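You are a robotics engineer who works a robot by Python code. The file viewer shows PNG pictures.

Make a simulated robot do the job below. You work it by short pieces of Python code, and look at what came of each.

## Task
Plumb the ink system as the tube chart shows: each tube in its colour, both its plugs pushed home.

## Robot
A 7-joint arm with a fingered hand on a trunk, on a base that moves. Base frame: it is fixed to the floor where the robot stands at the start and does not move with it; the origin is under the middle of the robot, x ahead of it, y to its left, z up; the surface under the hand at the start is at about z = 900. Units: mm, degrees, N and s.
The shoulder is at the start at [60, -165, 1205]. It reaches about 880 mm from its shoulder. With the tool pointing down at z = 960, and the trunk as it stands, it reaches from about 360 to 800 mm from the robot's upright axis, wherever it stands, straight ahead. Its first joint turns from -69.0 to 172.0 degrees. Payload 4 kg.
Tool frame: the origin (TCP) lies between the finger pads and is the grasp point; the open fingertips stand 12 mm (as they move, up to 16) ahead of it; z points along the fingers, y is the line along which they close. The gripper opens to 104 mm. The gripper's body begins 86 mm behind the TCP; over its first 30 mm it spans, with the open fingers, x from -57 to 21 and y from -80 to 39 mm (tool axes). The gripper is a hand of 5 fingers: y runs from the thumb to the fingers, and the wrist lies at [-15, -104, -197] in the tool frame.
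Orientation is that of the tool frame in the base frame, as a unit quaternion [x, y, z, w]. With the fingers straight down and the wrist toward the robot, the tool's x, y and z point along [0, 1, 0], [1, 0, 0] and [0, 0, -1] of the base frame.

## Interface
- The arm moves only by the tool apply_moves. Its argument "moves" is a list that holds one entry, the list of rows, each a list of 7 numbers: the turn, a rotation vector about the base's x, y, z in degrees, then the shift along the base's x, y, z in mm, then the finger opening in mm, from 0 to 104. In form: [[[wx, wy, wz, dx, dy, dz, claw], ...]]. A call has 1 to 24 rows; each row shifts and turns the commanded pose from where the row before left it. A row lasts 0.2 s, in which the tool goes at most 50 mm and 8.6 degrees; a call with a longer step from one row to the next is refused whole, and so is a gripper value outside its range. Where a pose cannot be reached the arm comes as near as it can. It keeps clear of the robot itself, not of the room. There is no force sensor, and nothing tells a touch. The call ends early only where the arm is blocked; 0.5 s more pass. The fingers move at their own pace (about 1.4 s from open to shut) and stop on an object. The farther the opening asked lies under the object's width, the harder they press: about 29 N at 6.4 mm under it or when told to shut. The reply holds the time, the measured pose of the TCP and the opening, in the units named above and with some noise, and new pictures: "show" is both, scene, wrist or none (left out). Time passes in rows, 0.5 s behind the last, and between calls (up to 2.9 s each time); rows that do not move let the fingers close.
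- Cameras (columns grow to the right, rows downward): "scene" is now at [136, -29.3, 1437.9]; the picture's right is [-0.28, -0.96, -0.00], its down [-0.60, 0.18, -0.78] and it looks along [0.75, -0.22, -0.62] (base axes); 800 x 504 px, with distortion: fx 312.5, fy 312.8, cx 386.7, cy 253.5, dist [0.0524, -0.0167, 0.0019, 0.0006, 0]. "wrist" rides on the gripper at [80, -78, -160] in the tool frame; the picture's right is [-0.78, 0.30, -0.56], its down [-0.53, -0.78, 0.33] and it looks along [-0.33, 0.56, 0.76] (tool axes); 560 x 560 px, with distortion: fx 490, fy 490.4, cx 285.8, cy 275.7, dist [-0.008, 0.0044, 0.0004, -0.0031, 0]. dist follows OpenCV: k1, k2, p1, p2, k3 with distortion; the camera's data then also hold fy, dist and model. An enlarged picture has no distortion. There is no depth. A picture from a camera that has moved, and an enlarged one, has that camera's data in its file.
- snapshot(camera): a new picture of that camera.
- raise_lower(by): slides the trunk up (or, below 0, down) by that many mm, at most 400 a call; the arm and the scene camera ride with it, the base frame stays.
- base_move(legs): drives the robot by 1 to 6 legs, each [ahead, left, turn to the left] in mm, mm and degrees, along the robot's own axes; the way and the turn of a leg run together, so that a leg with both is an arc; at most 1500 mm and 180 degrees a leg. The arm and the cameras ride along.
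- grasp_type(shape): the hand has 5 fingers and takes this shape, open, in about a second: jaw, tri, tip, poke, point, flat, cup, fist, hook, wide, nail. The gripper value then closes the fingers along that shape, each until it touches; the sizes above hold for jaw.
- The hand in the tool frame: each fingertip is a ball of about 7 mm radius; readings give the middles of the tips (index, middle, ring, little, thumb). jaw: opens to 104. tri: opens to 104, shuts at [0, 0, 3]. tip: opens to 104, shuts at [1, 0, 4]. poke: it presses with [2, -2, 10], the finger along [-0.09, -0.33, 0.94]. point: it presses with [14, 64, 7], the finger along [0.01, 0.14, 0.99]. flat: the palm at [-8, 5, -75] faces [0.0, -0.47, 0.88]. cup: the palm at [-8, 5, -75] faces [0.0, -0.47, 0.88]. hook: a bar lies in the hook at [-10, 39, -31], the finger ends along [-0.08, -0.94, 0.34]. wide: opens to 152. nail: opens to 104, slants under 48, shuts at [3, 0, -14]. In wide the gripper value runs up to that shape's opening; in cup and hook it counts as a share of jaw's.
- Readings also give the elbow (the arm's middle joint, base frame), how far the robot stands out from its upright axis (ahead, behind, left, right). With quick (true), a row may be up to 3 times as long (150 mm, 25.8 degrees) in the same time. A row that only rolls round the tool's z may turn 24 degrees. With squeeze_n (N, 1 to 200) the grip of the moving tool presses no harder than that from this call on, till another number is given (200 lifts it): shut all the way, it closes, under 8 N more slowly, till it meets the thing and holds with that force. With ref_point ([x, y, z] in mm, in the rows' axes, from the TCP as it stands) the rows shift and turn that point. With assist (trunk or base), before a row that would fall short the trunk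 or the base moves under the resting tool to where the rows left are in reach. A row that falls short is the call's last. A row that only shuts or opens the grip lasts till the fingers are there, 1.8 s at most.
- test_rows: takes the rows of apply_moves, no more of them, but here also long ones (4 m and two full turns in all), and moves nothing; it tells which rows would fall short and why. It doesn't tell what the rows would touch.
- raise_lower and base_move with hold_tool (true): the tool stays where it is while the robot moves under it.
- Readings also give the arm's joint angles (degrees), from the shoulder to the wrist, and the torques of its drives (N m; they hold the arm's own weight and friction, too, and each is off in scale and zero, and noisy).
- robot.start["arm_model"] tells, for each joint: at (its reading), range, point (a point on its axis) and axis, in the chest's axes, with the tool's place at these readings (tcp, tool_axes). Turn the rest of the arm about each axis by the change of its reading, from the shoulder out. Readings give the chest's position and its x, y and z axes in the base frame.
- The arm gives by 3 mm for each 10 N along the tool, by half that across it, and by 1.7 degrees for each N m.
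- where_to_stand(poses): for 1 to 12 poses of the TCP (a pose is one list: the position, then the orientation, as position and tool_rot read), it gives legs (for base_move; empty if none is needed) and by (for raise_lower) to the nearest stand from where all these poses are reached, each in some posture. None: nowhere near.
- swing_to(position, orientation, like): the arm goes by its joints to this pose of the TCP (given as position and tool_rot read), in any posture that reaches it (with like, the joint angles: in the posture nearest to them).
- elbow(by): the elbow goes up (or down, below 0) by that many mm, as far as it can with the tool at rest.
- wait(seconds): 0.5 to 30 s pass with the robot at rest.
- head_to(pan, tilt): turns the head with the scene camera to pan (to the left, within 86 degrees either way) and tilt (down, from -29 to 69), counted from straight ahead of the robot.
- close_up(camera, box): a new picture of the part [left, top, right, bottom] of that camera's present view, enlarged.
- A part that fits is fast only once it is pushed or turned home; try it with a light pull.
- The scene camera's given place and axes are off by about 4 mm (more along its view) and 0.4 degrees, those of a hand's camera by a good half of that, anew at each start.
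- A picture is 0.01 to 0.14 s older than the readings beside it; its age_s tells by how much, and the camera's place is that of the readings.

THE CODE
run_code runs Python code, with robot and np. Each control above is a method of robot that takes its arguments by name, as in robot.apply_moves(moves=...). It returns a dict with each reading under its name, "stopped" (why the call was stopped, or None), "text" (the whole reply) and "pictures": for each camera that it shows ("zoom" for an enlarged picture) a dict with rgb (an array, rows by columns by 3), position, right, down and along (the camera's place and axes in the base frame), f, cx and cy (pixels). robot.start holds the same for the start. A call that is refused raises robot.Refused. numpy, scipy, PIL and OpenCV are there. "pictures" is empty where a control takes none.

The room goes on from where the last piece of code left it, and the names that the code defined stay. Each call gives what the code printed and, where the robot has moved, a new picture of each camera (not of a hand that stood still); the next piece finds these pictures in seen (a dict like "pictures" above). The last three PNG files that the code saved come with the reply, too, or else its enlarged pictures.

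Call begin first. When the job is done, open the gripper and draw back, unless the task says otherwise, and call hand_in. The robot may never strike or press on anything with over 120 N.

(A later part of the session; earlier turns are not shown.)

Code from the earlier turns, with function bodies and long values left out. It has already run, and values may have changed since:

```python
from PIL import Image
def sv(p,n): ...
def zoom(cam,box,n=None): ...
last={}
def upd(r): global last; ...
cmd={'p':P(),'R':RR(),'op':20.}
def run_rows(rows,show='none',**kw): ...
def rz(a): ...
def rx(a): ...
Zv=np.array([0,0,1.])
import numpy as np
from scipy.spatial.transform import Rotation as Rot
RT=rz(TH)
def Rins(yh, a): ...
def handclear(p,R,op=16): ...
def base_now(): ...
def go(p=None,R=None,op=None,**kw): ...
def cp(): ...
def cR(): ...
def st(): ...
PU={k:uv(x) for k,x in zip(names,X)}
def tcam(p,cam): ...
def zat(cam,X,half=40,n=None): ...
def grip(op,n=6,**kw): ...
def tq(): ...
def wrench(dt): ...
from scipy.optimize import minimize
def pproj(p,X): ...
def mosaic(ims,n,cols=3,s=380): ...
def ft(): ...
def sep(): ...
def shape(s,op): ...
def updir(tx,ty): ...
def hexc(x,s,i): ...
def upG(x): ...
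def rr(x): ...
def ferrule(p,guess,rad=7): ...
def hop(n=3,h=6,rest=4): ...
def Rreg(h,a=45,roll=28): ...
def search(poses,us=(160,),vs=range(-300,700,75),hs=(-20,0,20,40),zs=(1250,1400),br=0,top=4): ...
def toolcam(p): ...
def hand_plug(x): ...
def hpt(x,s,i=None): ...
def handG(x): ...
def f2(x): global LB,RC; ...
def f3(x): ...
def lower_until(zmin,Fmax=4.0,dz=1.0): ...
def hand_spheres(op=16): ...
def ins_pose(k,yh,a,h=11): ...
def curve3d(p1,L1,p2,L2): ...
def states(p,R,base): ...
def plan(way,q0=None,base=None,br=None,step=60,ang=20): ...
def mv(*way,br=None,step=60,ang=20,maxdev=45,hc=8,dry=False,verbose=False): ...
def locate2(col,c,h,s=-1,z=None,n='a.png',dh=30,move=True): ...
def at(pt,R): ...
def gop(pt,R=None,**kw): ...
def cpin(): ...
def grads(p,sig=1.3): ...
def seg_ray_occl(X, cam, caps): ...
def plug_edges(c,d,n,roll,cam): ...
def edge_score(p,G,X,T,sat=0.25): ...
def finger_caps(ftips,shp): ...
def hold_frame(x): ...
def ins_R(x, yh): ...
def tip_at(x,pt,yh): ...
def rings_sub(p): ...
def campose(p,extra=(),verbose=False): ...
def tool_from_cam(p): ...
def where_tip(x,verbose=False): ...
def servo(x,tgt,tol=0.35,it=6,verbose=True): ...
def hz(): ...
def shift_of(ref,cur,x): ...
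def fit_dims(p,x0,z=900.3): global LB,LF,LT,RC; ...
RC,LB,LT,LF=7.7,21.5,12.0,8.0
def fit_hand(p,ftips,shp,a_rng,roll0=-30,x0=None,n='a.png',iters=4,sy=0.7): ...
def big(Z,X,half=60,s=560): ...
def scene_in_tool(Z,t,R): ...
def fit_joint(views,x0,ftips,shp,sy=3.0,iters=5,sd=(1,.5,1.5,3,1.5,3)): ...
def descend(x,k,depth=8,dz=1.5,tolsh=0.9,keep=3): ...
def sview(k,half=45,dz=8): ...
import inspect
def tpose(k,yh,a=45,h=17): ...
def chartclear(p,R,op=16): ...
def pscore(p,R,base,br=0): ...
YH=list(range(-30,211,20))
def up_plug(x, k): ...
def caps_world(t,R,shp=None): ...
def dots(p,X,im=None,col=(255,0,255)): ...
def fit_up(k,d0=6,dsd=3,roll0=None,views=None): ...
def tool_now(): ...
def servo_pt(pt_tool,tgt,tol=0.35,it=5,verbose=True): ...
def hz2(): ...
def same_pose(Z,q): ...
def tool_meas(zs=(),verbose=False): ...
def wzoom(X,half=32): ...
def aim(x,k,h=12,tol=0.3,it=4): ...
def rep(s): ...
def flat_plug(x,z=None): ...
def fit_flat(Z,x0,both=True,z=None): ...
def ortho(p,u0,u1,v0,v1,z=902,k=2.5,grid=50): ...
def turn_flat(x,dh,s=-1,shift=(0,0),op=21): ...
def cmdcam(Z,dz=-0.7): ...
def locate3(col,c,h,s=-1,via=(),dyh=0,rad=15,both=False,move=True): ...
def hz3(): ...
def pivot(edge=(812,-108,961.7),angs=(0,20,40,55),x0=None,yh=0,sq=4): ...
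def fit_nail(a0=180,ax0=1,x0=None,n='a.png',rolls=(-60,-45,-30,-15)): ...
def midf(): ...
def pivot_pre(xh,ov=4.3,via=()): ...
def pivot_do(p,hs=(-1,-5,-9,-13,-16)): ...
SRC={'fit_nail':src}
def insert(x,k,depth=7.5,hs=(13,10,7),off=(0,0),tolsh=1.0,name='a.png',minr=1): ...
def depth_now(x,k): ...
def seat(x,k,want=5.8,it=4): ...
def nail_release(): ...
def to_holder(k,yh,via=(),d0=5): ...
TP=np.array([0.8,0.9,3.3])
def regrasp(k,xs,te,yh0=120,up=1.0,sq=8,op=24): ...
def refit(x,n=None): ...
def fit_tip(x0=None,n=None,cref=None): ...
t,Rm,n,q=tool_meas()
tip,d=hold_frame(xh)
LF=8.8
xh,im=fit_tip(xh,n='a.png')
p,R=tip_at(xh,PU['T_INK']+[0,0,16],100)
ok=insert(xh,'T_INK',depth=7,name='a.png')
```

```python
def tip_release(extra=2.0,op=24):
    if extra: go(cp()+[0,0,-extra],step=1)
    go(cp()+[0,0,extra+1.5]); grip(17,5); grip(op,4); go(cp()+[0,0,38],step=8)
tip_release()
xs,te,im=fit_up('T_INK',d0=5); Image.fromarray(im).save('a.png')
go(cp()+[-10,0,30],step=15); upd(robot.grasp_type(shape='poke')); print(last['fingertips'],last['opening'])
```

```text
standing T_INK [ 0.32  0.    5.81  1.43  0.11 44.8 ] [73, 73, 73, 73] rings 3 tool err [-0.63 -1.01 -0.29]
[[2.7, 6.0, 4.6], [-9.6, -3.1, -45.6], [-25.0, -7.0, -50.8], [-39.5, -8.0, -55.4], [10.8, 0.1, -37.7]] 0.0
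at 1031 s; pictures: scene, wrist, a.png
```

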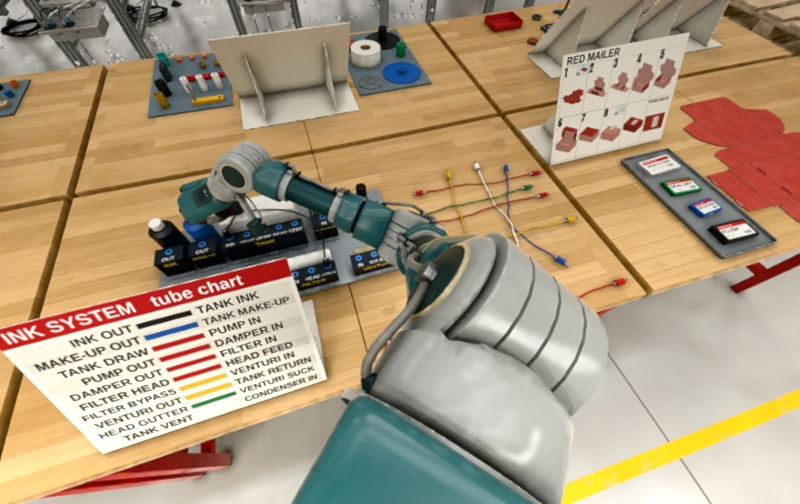

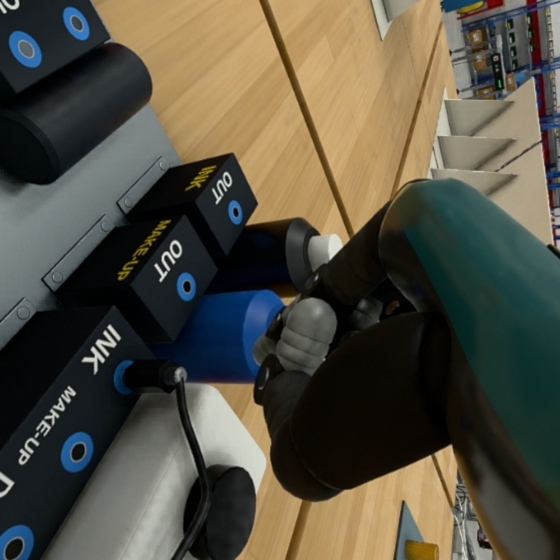

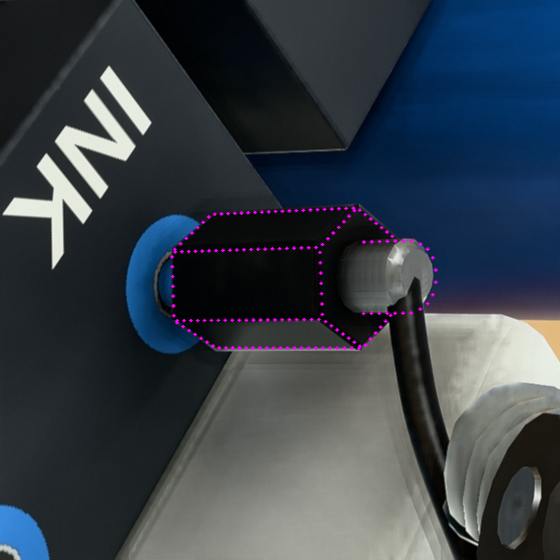

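```python
grip(0,6,squeeze_n=200); print(last['fingertips'],last['opening'],last['shape'])
sv(zat('scene',[770,200,1000],110),'b.png'); sv(hz2(),'a.png')
FD=np.array([-0.09,-0.33,0.94]); FD/=np.linalg.norm(FD)
def Rpoke(yh,lean=0):
    y=np.array([0,1.,0]); y-=FD*(y@FD); y/=np.linalg.norm(y); A_=np.c_[FD,y,np.cross(FD,y)]; yw=np.array([1.,0,0]); B_=np.c_[-Zv,yw,np.cross(-Zv,yw)]; return rz(yh)@rx(-lean)@B_@A_.T
b=base_now()
for k in PU:
    print('%8s'%k,' '.join('%3d'%pscore(PU[k]+[0,0,35]-Rpoke(yh)@[2,-2,10],Rpoke(yh),b) if handclear(PU[k]+[0,0,35]-Rpoke(yh)@[2,-2,10],Rpoke(yh),0)[8:].min()>8 else '  x' for yh in YH))
```

```text
[[3.3, -2.3, 2.3], [-8.8, -3.6, -46.6], [-24.9, -7.3, -55.0], [-37.9, -9.0, -61.7], [5.4, -4.0, -41.0]] 0.0 poke
 INK_OUT -99   x  11  23  23  27   x   x   x -99 -99 -99 -99
  MU_OUT   7   x  13  24  28  29  20   x   x -99 -99 -99 -99
   T_INK  10   x  13  25  29  29  29 -99 -99 -99 -99 -99 -99
    T_MU  11   x  13  28  29  29  29 -99 -99 -99 -99 -99 -99
  T_DRAW  11   x  14  29  29  29  29   4 -99 -99 -99 -99 -99
   T_RET  11   x  16  29  29  29  29  10 -99 -99 -99 -99 -99
  T_VENT  11   x  25  29  29  29  29  13 -99 -99 -99 -99 -99
    C_IN  13  26  29  29  29  29  29  12 -99 -99 -99 -99 -99
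  H_FEED  29  29  29  29  29  29  29 -99 -99 -99 -99 -99 -99
   H_GUT  29  29  29  29  29  29  24 -99 -99 -99 -99 -99 -99
    P_IN   x   x   x   x   x   x   x  18 -99 -99 -99 -99 -99
   P_OUT   x   x   x   x   x   x   x  24  10 -99 -99 -99 -99
    D_IN   x   x   x   x   x   x   x  29  29   6 -99 -99 -99
   D_OUT   x   x   x   x   x   x  29  29  29  19 -99 -99 -99
    F_IN   x   x   x   x  29  29  29  29  29  21  12   6   4
  F_HEAD   x   x   x   x  29  29  29  29  28  20  13   9   6
   F_BYP   x   x   x  25  29  29  29  29  27  20  14  10   8
    V_IN   x  19  21  26  29  29  29  29  24  18  14  11   8
  V_SUCK  21  19  22  27  29  29  29  28  22  16  14  10   7
   V_OUT  20  20  23  27  29  29  29  26  20  15  13   9   6
at 1033 s; pictures: scene, wrist, b.png, a.png
```

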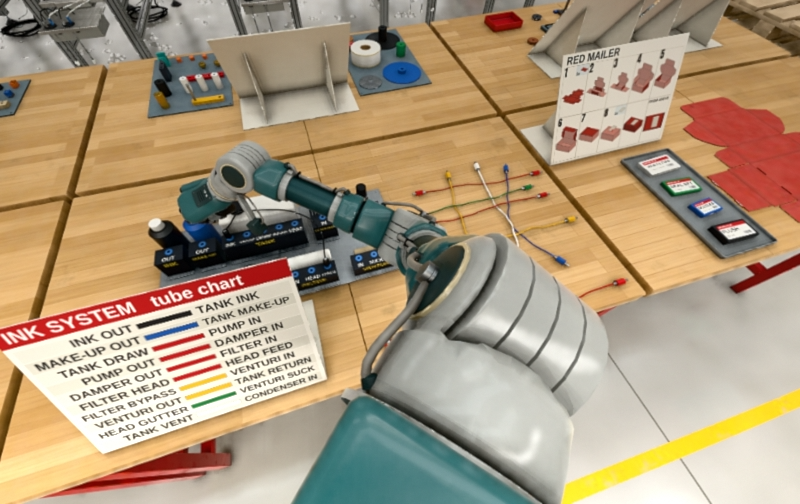

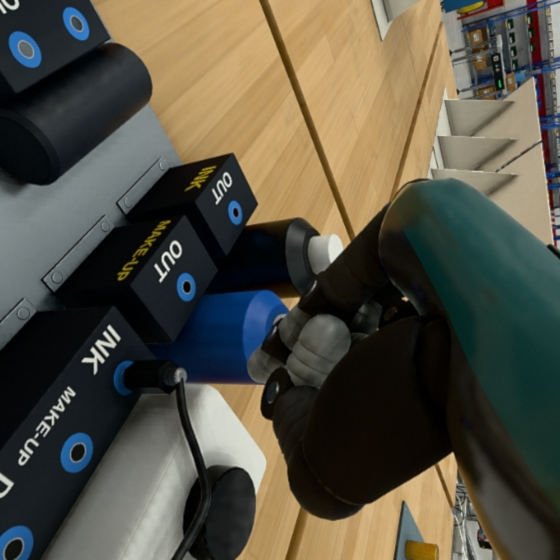

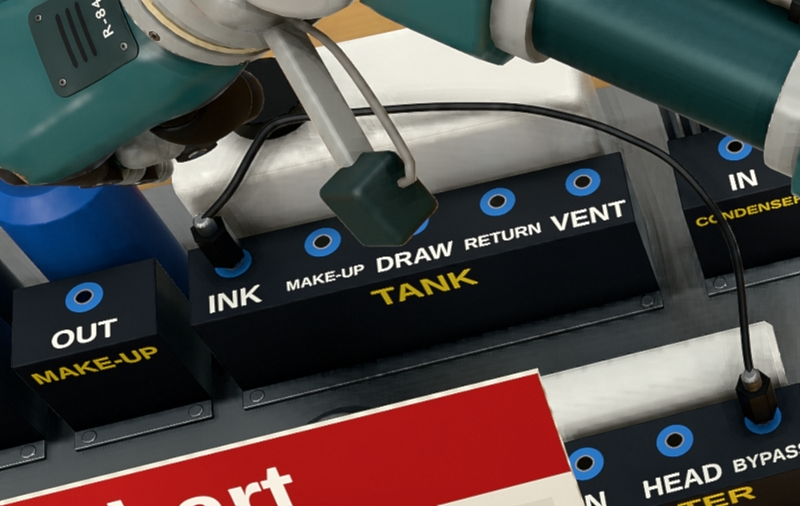

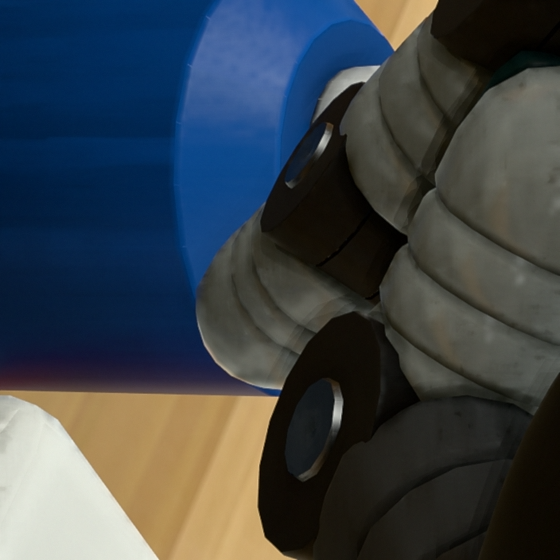

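```python
PK=np.array([2.6,-1.3,3.2])   # the middle of the poking fingertip
Hh=hz2(); print(pproj(toolcam(Hh),np.array([PK,[3.3,-2.3,2.3],[2,-2,3]])))
_fc=finger_caps
def finger_caps(ftips,shp):
    if shp=='poke':
        i_,t_=np.array(ftips[0]),np.array(ftips[4]); return [(i_,i_+[2,10,-30],7.5),(t_,t_+[4,-22,2],9.5),(np.array([5,-30,-42.]),np.array([-3,-38,-85.]),17.5)]
    return _fc(ftips,shp)
def poke_pre(k,yh,xs,via=()):
    R=Rpoke(yh); c,d,n_=up_plug(xs,k); top=c-d*(LB/2+LF); top0=PU[k]+[*(0.5*(top-PU[k])[:2]),top[2]-PU[k][2]]; B=[]
    mv(*via,(top0+[0,0,7+40]-R@PK,R),br=0)
    for h in (24,16,8):
        go(top0+[0,0,7+h]-R@PK,R,step=8); t,Rm,n,q=tool_meas()
        if n>=2: B.append(t+Rm@PK-(cp()+R@PK))
    b=np.mean(B,0); print(' bias',b,np.std(B,0),len(B)); p=top0+[0,0,7]-R@PK-b; go(p+[0,0,2],step=3); return p
pk=poke_pre('T_INK',70,xs); t0=tq(); ims=[]
for h in (-1,-3,-5,-7):
    go(pk+[0,0,h],step=1); t,Rm,n,q=tool_meas(); print(h,(t+Rm@PK-PU['T_INK']-[0,0,7+LB+LF]).round(1),n,'F',wrench(tq()-t0).round(1),last['fingertips'][0]); ims.append(tcam(zoom('wrist',[190,280,330,420]),'wrist')['rgb'])
mosaic(ims,'a.png',cols=2,s=450)
```

```text
[[283.85 308.74]
 [279.09 313.31]
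 [288.21 319.16]]
plan n 3 cost 7 dev 1 clear 39 minjm 58 qend [ 27.  35. -11.  73.  72. -52. -37.]
 bias [ 1.6  -1.99 -1.78] [0.11 0.23 0.92] 3
-1 [-1.2 -0.2  6.3] 3 F [-3.3 -1.4  2.1] [3.0, -0.9, 3.2]
-3 [-2.4  0.8  2.9] 3 F [-1.7 -1.2  2.3] [2.4, 2.5, 3.7]
-5 [-2.4  0.3  1.6] 3 F [0.  2.  1.5] [2.1, 2.1, 3.3]
-7 [-1.9  0.  -0.5] 3 F [-1.6  0.2  2.3] [2.0, 0.9, 2.2]
at 1041 s; pictures: scene, wrist, a.png
```

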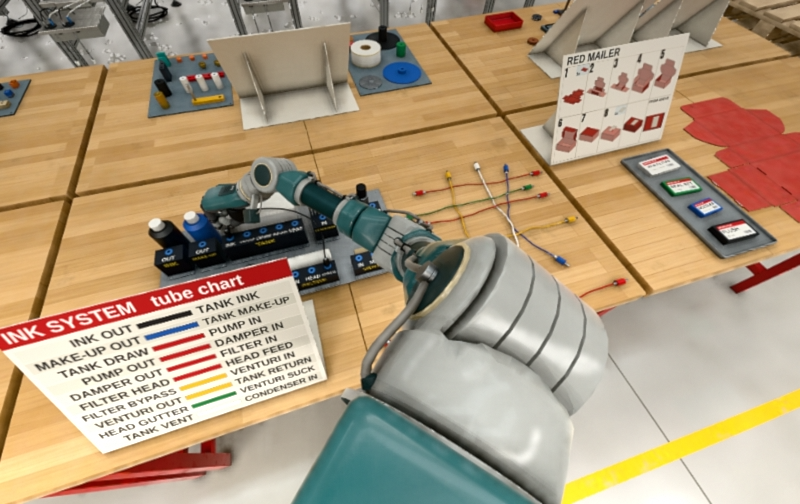

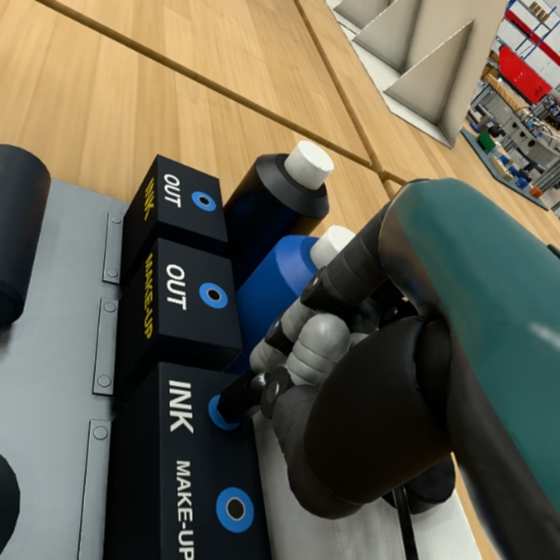

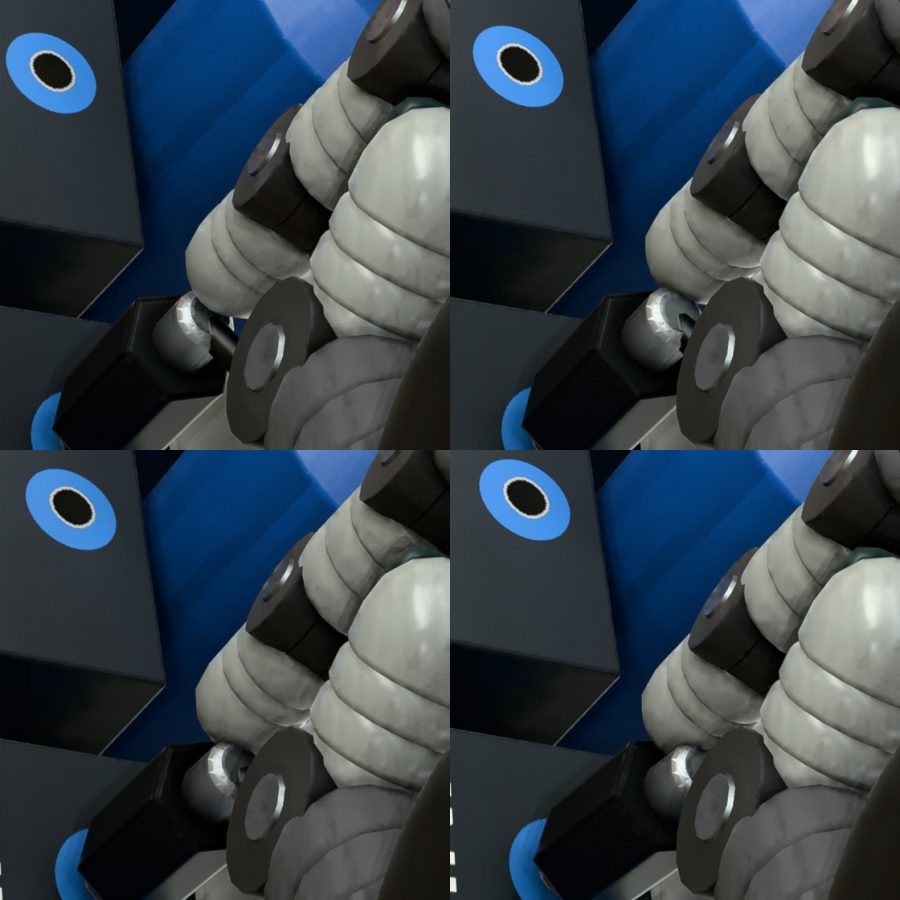

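```python
sv(zat('scene',PU['T_INK']+[0,0,25],25),'b.png')
go(cp()+[0,0,12],step=3); go(cp()+[0,0,22],step=8); xs,te,im=fit_up('T_INK',d0=7); Image.fromarray(im).save('a.png'); print(last['fingertips'][0])
```

```text
standing T_INK [ 0.25 -0.13  6.33 -0.64  4.44 48.07] [62, 61, 60, 59] rings 2 tool err [-1.2  -1.05 -1.22]
[3.0, -0.4, 2.7]
at 1044 s; pictures: scene, wrist, b.png, a.png
```

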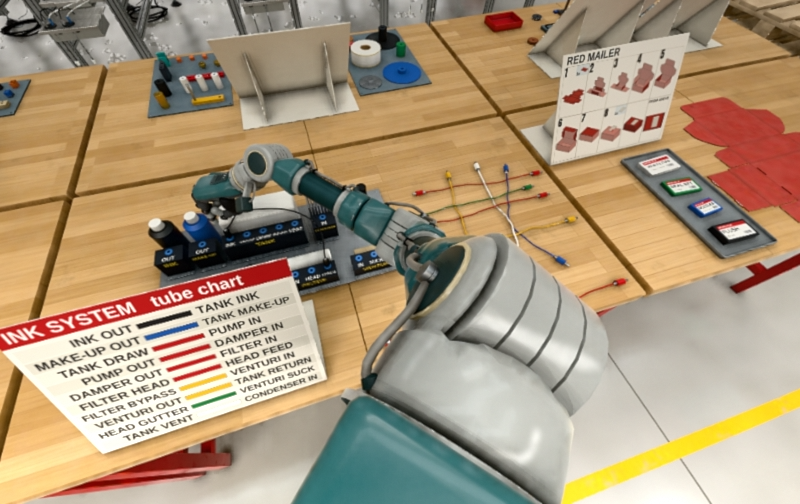

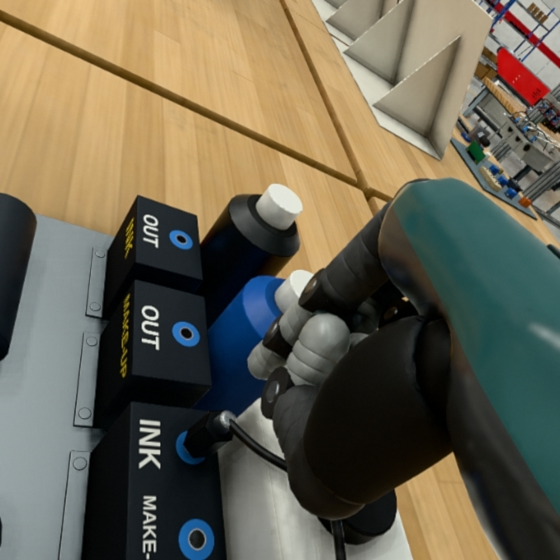

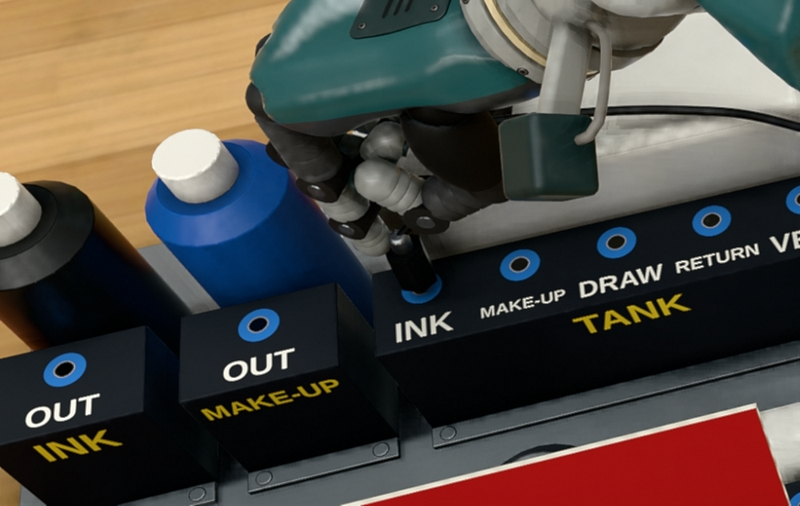

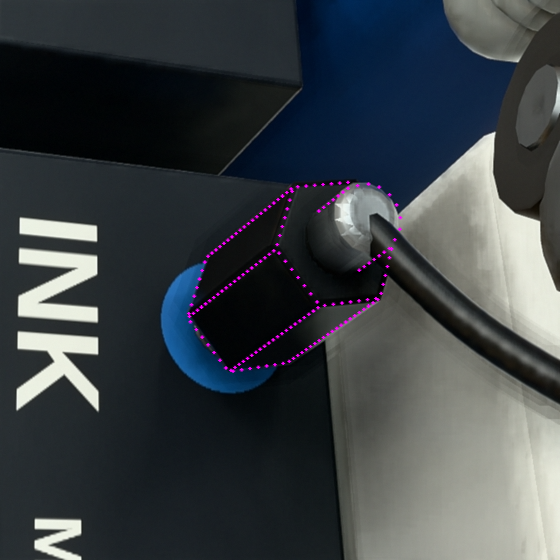

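```python
b=base_now()
for k in PU:
    print('%8s'%k,' '.join('%3d'%pscore(*tpose(k,yh,80,27),b) if handclear(*tpose(k,yh,80,27),8).min()>3 else '  x' for yh in YH))
go(cp()+[0,0,25],step=10); shape('tip',20); grip(20,2,squeeze_n=8)
def push_pre(k,yh,xs,a=80,via=(),op=19):
    R=Rins(yh,a); c,d,n_=up_plug(xs,k); f=c-d*(LB/2+6.8); f=PU[k]+[*(0.7*(f-PU[k])[:2]),f[2]-PU[k][2]]; B=[]
    if np.linalg.norm(cp()-f)>60 or np.degrees(Rot.from_matrix(R@cR().T).magnitude())>30: mv(*via,(f+[0,0,45]-R@TP,R),br=0)
    grip(op,3)
    for h in (30,22,14):
        go(f+[0,0,h]-R@TP,R,step=8); t,Rm,n,q=tool_meas()
        if n>=2: B.append(t+Rm@TP-(cp()+R@TP))
    b=np.mean(B,0); print(' bias',b,np.std(B,0),len(B)); p=f-R@TP-b; go(p,step=4); return p
def hz4(): return tcam(zoom('wrist',[205,295,335,425]),'wrist')
pk=push_pre('T_INK',90,xs); ims=[hz4()['rgb']]; grip(0,8,squeeze_n=5); print(ft(),last['opening']); ims.append(hz4()['rgb']); mosaic(ims,'a.png',cols=2,s=500)
```

```text
INK_OUT   x   x   x   x   x   x  16   x   x   x   x   x   x
  MU_OUT   x   x   x   x   x   x  29   x   x   x   x   x   x
   T_INK   x   x   x   x   x  29  29  29   x   x   x   x   x
    T_MU   x   x   x   x   x  29  29  29   x   x   x   x   x
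  T_DRAW   x   x   x   x   x  29  29  29   x   x   x   x   x
   T_RET   x   x   x   x   x  29  29  29   x   x   x   x   x
  T_VENT   x   x   x   x   x  29  29  29   x   x   x   x   x
    C_IN   x   x   x   x   x  29  29   x   x   x   x   x   x
  H_FEED   x   x   x  29  29  29  29  29   x   x   x   x   x
   H_GUT  29   x   x   x   x  29  29  29  29  20   5   x   x
    P_IN   x   x   x   x   x   x   x   x  27  21 -99 -99 -99
   P_OUT   x   x   x   x   x   x   x   x  28  27  14 -99 -99
    D_IN   x   x   x   x   x   x   x   x  29  29  29  27  13
   D_OUT   x   x   x   x   x   x   x   x  29  29  29  27  15
    F_IN   x   x   x   x   x   x  29  29  29  29  29  27  15
  F_HEAD   x   x   x   x   x  29  29  29  29  29  29  25  14
   F_BYP   x   x   x   x  27  29  29  29  29  29  29  24  13
    V_IN   8  23  23  23  27  29  29  29  29  29  29  19   8
  V_SUCK  24  24  22  24  28  29  29  29  29  29  26  16   5
   V_OUT  26  24  23  25  29  29  29  28  28  29  23  12   1
plan n 2 cost 7 dev 2 clear 38 minjm 52 qend [ 40.  39. -29.  71.  64. -63. -44.]
 bias [-0.97 -0.37  0.3 ] [0.18 0.45 0.16] 3
[[-0.5, 13.8, 5.1], [-0.4, -9.9, 4.0]] 4.9
at 1057 s; pictures: scene, wrist, a.png
```

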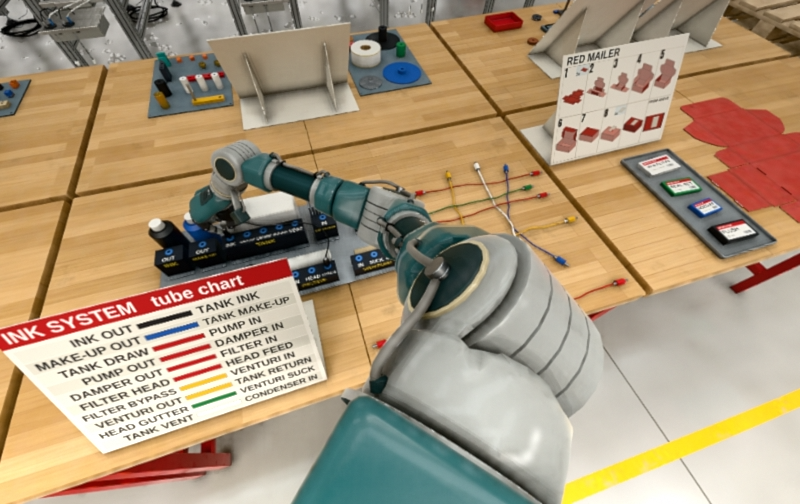

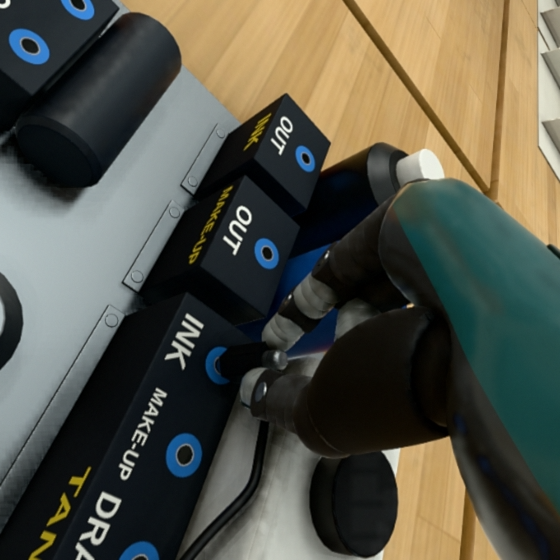

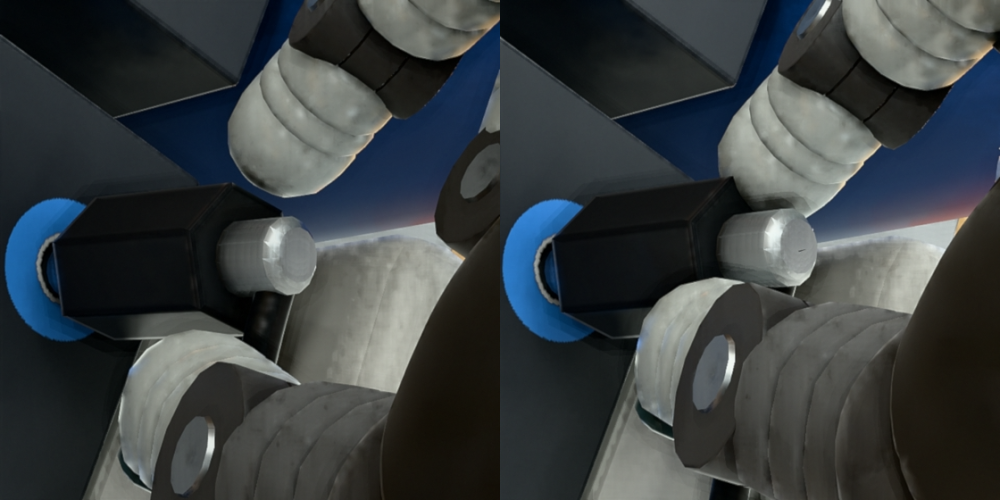

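```python
go(cp()+[0,0,2.5]); grip(0,5,squeeze_n=8); print(ft(),last['opening']); ims=[hz4()['rgb']]; t0=tq(); p0=cp()
for h in (-2,-4,-6,-8,-10):
    go(p0+[0,0,h],step=1); t,Rm,n,q=tool_meas(); F=wrench(tq()-t0); print(h,(t+Rm@TP-PU['T_INK']-[0,0,LB]).round(1),n,'F',F.round(1),ft()); ims.append(hz4()['rgb'])
    if F[2]>25 or sep()>24.5 or sep()<16: break
mosaic(ims,'a.png',cols=3,s=380)
```

```text
[[0.2, 9.3, 3.9], [-1.0, -6.9, 3.0]] 2.9
-2 [ 1.2 -2.9 14.6] 4 F [2.8 1.7 1.2] [[0.2, 9.3, 3.9], [1.0, -7.6, 3.0]]
-4 [ 1.5 -2.  13.6] 4 F [ 1.5 -0.7  4.5] [[0.2, 9.3, 3.9], [1.0, -7.6, 3.0]]
-6 [ 1.2 -1.7 13. ] 4 F [ 1.2 -0.9  6.5] [[0.2, 9.3, 3.9], [1.0, -7.6, 3.0]]
-8 [ 1.3 -1.7 12.7] 4 F [6.2 4.3 3.4] [[0.2, 9.3, 3.9], [1.0, -7.6, 3.0]]
-10 [ 1.8 -1.6 12.4] 4 F [2.8 2.4 6.6] [[0.9, 8.8, 3.6], [1.0, -7.6, 3.0]]
at 1064 s; pictures: scene, wrist, a.png
```

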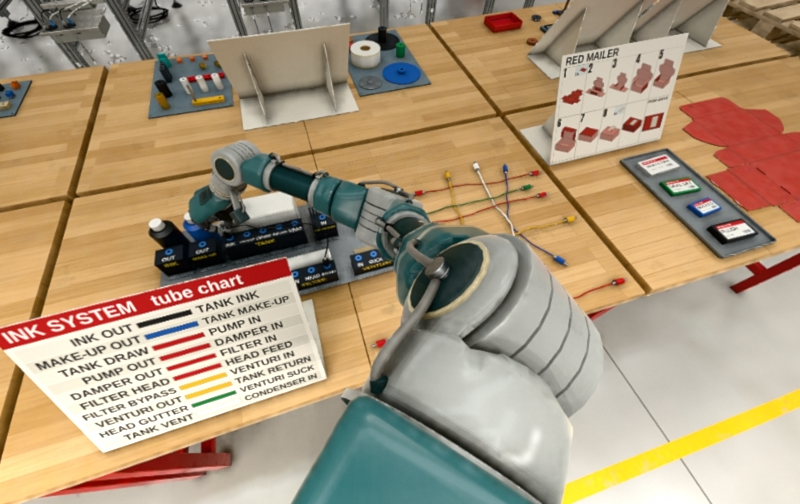

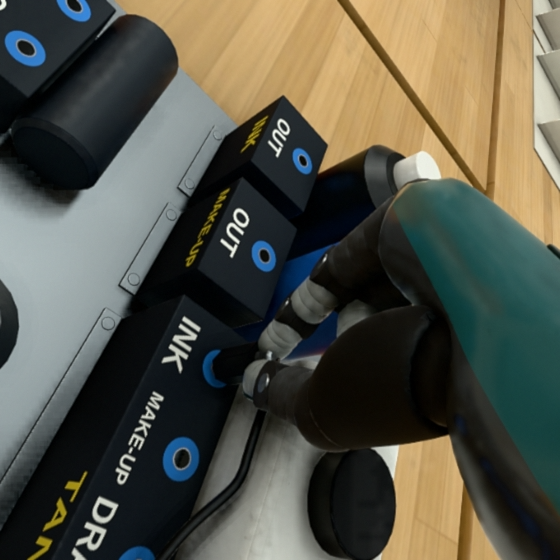

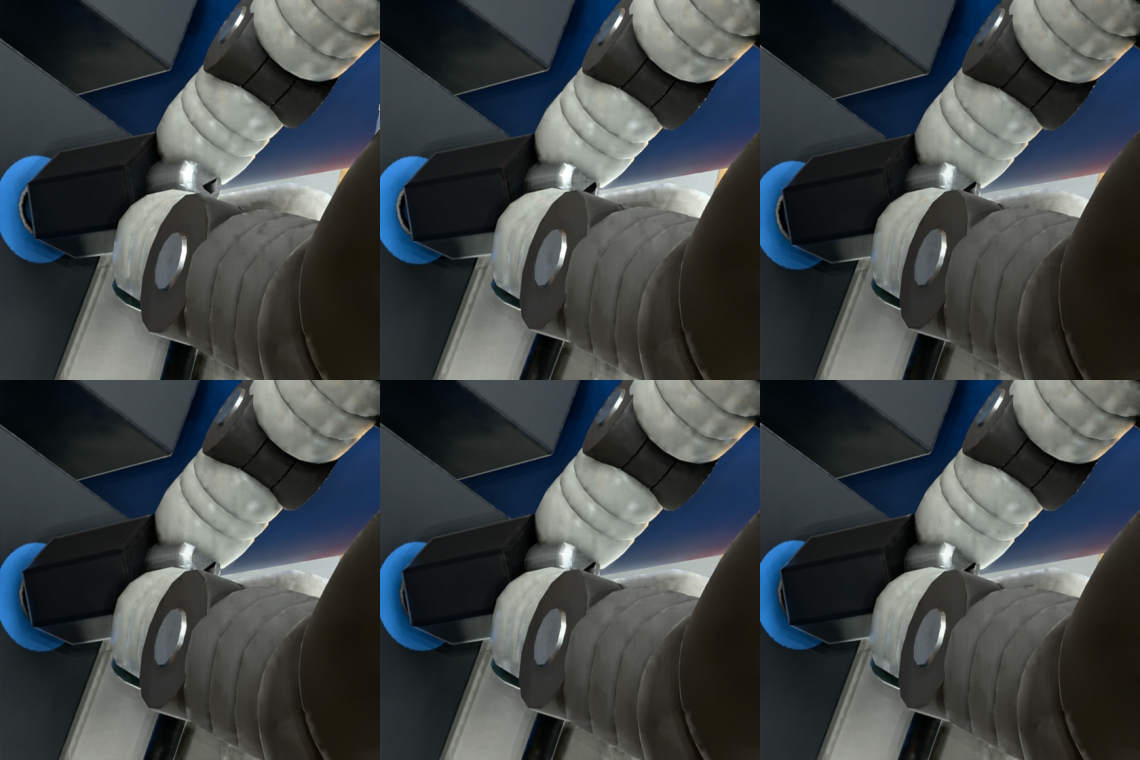

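```python
ims=[]
for h in (-12,-14,-16,-18,-20):
    go(p0+[0,0,h],step=1); t,Rm,n,q=tool_meas(); F=wrench(tq()-t0); e=t+Rm@TP-PU['T_INK']-[0,0,LB]; print(h,e.round(1),n,'F',F.round(1),ft(),'defl',(t-cp()).round(1),np.degrees(Rot.from_matrix(Rm@cR().T).as_rotvec()).round(1)); ims.append(hz4()['rgb'])
    if F[2]>35 or sep()>22.5 or sep()<13 or e[2]<7.5: break
mosaic(ims,'a.png',cols=3,s=380)
```

```text
-12 [ 2.2 -1.3 12. ] 3 F [5.6 2.2 8.5] [[0.9, 8.8, 3.6], [1.0, -7.6, 3.0]] defl [0.8 0.2 9.4] [ 0.6 -0.3  0. ]
-14 [ 1.5 -1.7  8.5] 4 F [6.6 3.5 5.2] [[0.8, 9.2, 2.6], [1.0, -7.6, 3.0]] defl [ 0.1 -0.2  8. ] [ 0.5 -0.2 -0. ]
-16 [ 1.6 -1.6  8.4] 4 F [-0.4 -2.6 13.5] [[0.8, 9.2, 2.6], [1.0, -7.6, 3.0]] defl [ 0.1 -0.1  9.8] [ 0.6 -0.3 -0.1]
!! stopped/short None 12.707831200906957 0.8212303638387738
time: 1066.1
position: [785.6, 363.9, 995.8]
tool_rot: [-0.051, 0.995, 0.011, 0.09]
opening: 3.6
shape: tip
fingertips: [[0.8, 9.2, 2.6], [-8.2, -1.5, -58.4], [-24.8, -4.3, -65.8], [-37.0, -4.5, -69.5], [1.0, -7.6, 3.0]]
joint angles: [37.8, 35.6, -28.3, 64.9, 64.1, -57.0, -49.8]
joint torques: [3.86, 5.1, -0.14, 0.02, -0.73, -0.41, -0.08]
elbow: [579.9, 0.9, 1197.6]
joints allow a turn about the tool's z of: [170.0, -50.0]
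trunk travel left (down, up): [-906.0, 4.0]
robot x, y, heading: [150.6, 47.9, 49.5]
stands out: [703.0, 240.0, 240.0, 434.0]
chest position: [151.9, 42.6, 1411.2]
chest axes: [[0.6505, 0.7595, 0.0009], [-0.7595, 0.6505, 0.0018], [0.0008, -0.0018, 1.0]]
head pan, tilt: [-60.4, 57.7]
Traceback (most recent call last):
  File "code155", line 4, in <module>
    go(p0+[0,0,h],step=1); t,Rm,n,q=tool_meas(); F=wrench(tq()-t0); e=t+Rm@TP-PU['T_INK']-[0,0,LB]; print(h,e.round(1),n,'F',F.round(1),ft(),'defl',(t-cp()).round(1),np.degrees(Rot.from_matrix(Rm@cR().T).as_rotvec()).round(1)); ims.append(hz4()['rgb'])
    ~~^^^^^^^^^^^^^^^^^^^
  File "code20", line 37, in go
    return goto(None if p is None else RT@np.array(p,float),None if R is None else RT@R,op,**kw)
  File "code10", line 17, in goto
    return run_rows(rows_to(cmd['p'],cmd['R'],p,R,op,step,ang),show=show,**kw)
  File "code10", line 13, in run_rows
    print('!! stopped/short',r['stopped'],ep,ea); print(r['text'][:900]); resync(); raise RuntimeError('short')
                                                                                    ^^^^^^^^^^^^^^^^^^^^^^^^^^^
RuntimeError: short
at 1066 s; pictures: scene, wrist, 1657_zoom.png, 1660_zoom.png, 1663_zoom.png
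```

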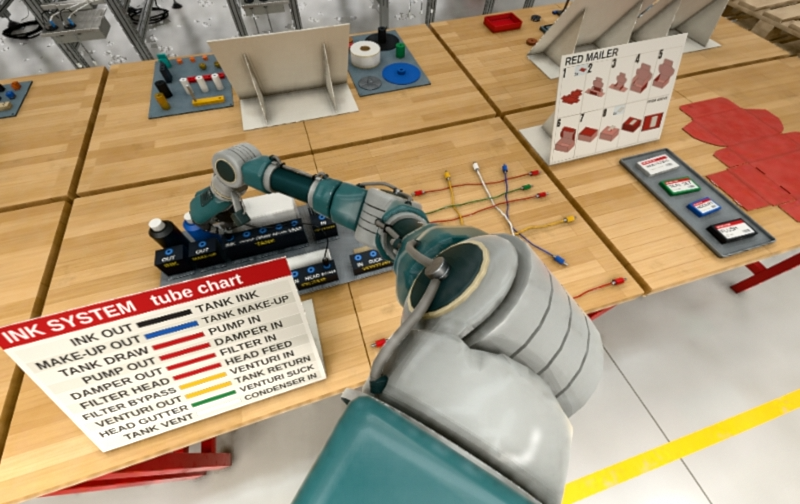

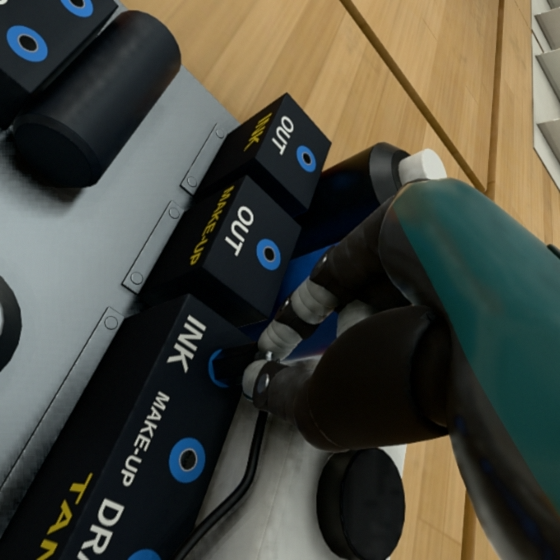

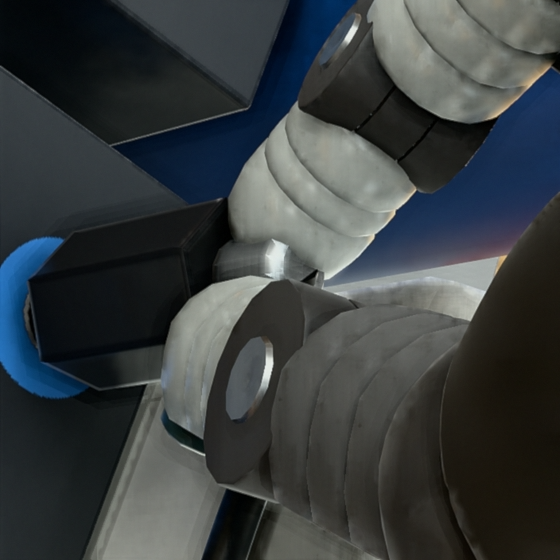

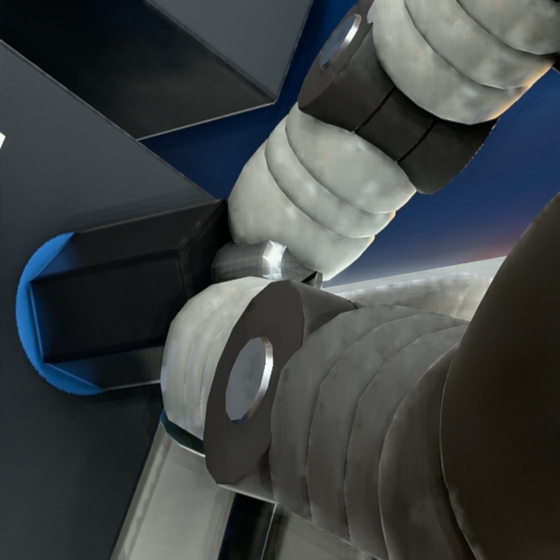

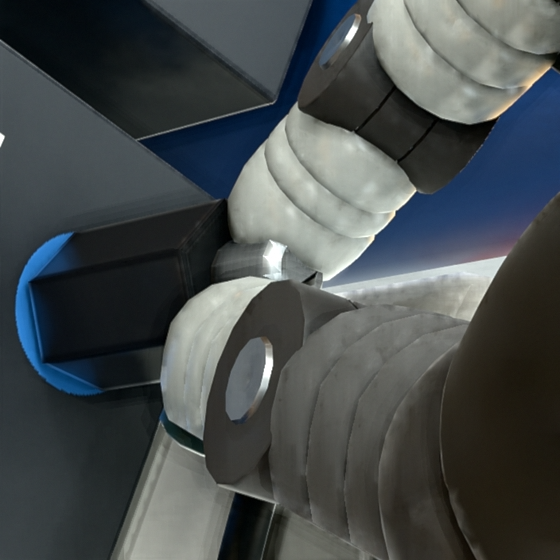

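```python
cmd['p']=RT@(p0+[0,0,-18]); cmd['R']=RT@Rins(90,80)
src=inspect.getsource(run_rows).replace("ep>12","ep>EPMAX[0]"); EPMAX=[12]; exec(src); SRC['run_rows']=src
go(p0+[0,0,-5],step=3); st(); grip(20,5); go(cp()+[0,0,28],step=8)
xs,te,im=fit_up('T_INK',d0=11,dsd=1.5); Image.fromarray(im).save('a.png')
```

```text
t 1067.3 p [819.48 279.27 996.5 ] cmd [818.23 279.46 996.14] op 3.1 J [ 38.  36. -28.  66.  64. -58. -49.] el [ 578.  -61. 1200.] base [ 158.   30.   43. 1411.] 
standing T_INK [ 0.03 -0.42 10.04 -1.67  2.82 47.05] [49, 49, 48, 48] rings 4 tool err [ 0.31 -2.02 -0.49]
at 1071 s; pictures: scene, wrist, a.png
```

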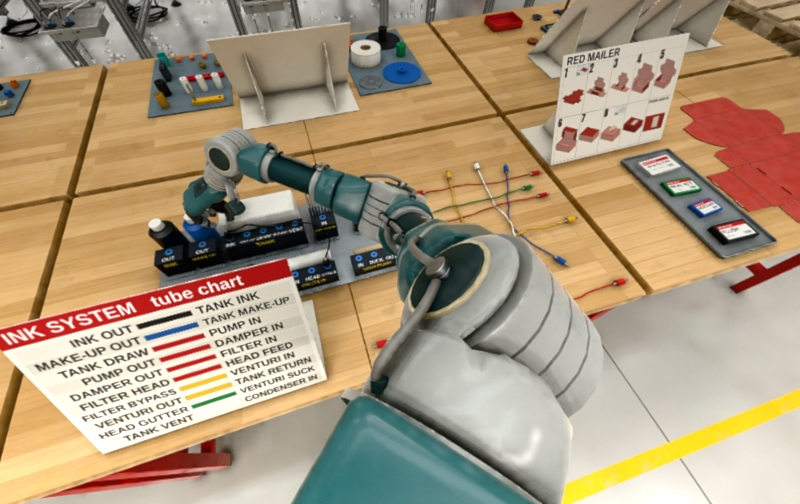

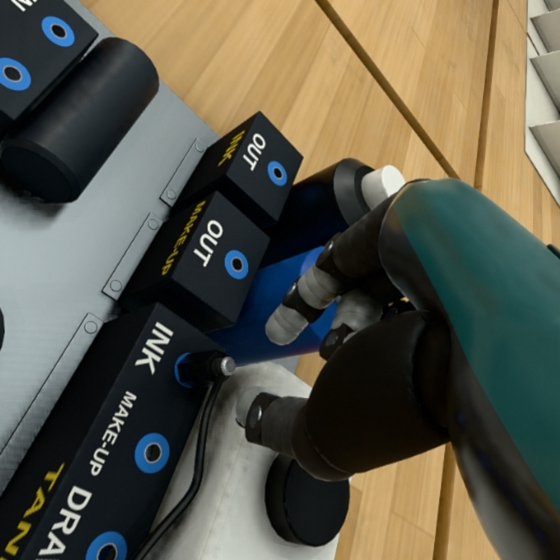

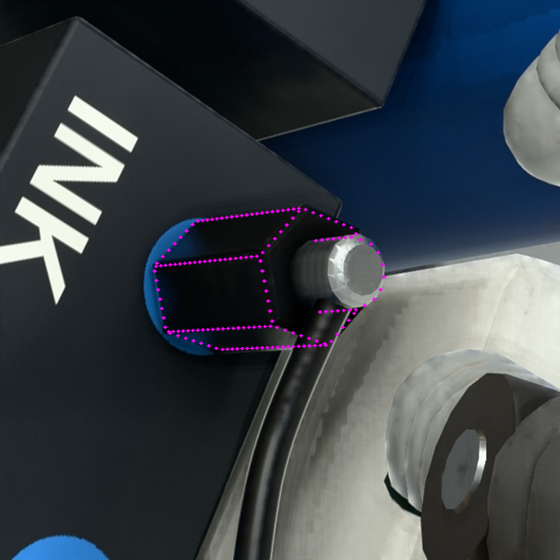

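```python
R=Rins(103,50); c,d,n_=up_plug(xs,'T_INK'); print(handclear(c+[0,0,2]-R@TP,R,22).min())
grip(22,3); go(c+[0,0,30]-R@TP-te,R,step=10); x_,te,im0=fit_up('T_INK',d0=10,dsd=1.5,roll0=xs[5])
go(c+[0,0,2]-R@TP-te,R,step=5); Za=tcam(zoom('wrist',[190,310,290,410]),'wrist'); grip(0,8,squeeze_n=8); print(sep()); p0=cp(); ims=[im0,Za['rgb']]
for h in (0,2,4,6):
    go(p0+[0,0,h],step=1); t,Rm,n,q=tool_meas(); print(h,(t-cp()).round(1),n,sep()); ims.append(tcam(zoom('wrist',[190,310,290,410]),'wrist')['rgb'])
go(p0+[0,0,3],step=1); grip(22,5); mosaic(ims,'a.png')
```

```text
6.453540498128405
standing T_INK [ 0.41 -0.5  10.8  -1.    2.63 46.02] [78, 77, 77, 75] rings 3 tool err [-0.89 -1.35 -1.38]
24.799999999999997
0 [-1.7 -1.7 -0.6] 2 24.799999999999997
2 [-1.8 -1.2 -2.2] 2 23.9
4 [-2.  -0.2 -1.5] 2 24.3
6 [-2.1 -0.3 -1.7] 2 25.700000000000003
at 1082 s; pictures: scene, wrist, a.png
```

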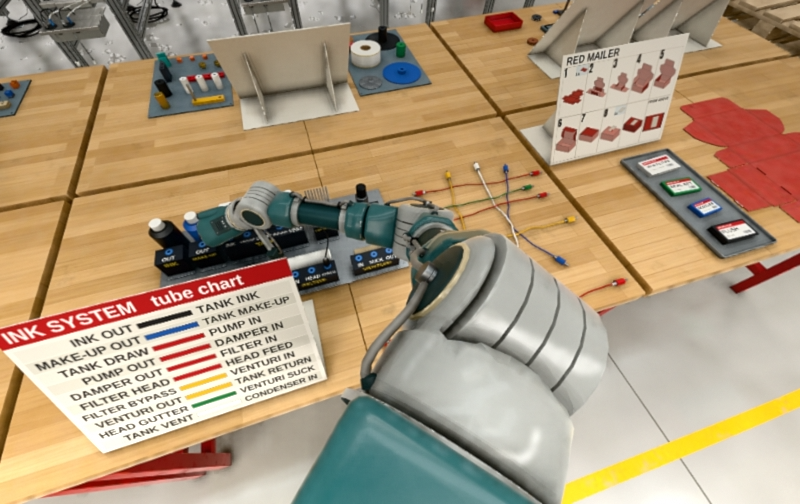

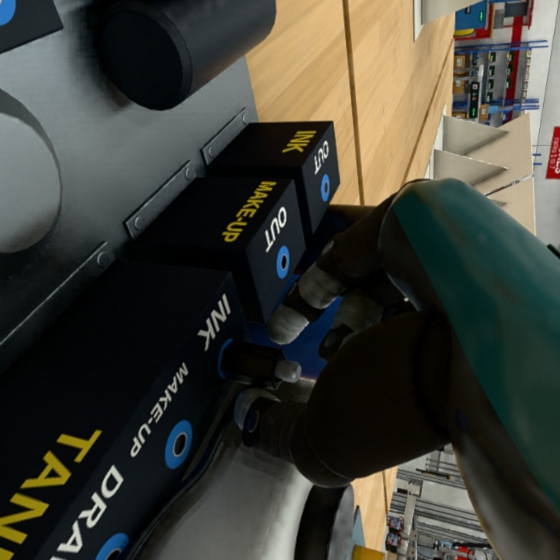

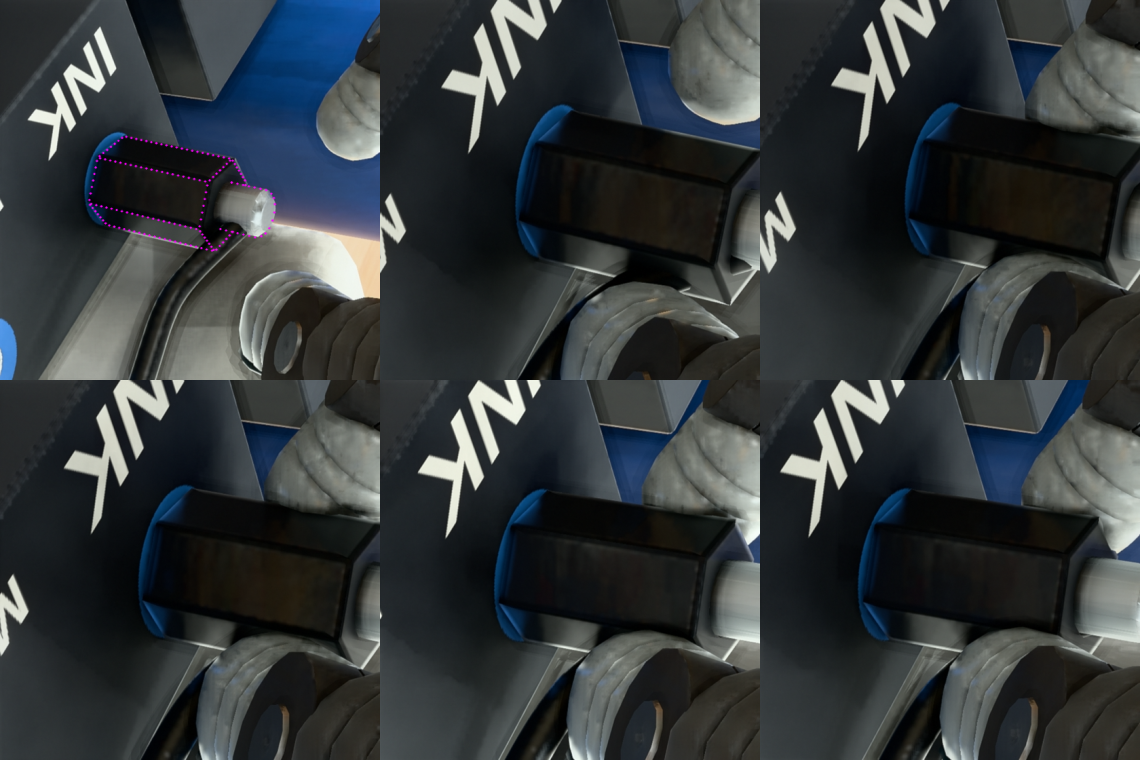

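```python
DONE={'T_INK':'black'}
go(cp()+[-5,0,45],step=10)
xs,te,im=to_holder('F_BYP',120,via=[([780,240,1100.],Rins(105,60)),([700,90,1100.],Rins(120,60))]); Image.fromarray(im).save('a.png'); st()
```

```text
plan n 7 cost 35 dev 1 clear 36 minjm 29 qend [-20.  37.  24. 112.  77. -70. -95.]
standing F_BYP [ 0.14 -0.21  5.07 -1.32  0.84 22.8 ] [89, 89, 89, 88] rings 5 tool err [-0.84 -0.25 -1.7 ]
t 1094.9 p [680.38  66.55 994.4 ] cmd [681.06  66.1  995.96] op 29.6 J [-20.  34.  22. 109.  75. -68. -98.] el [ 392. -244. 1145.] base [ 157.   27.   43. 1411.]
at 1095 s; pictures: scene, wrist, a.png
```

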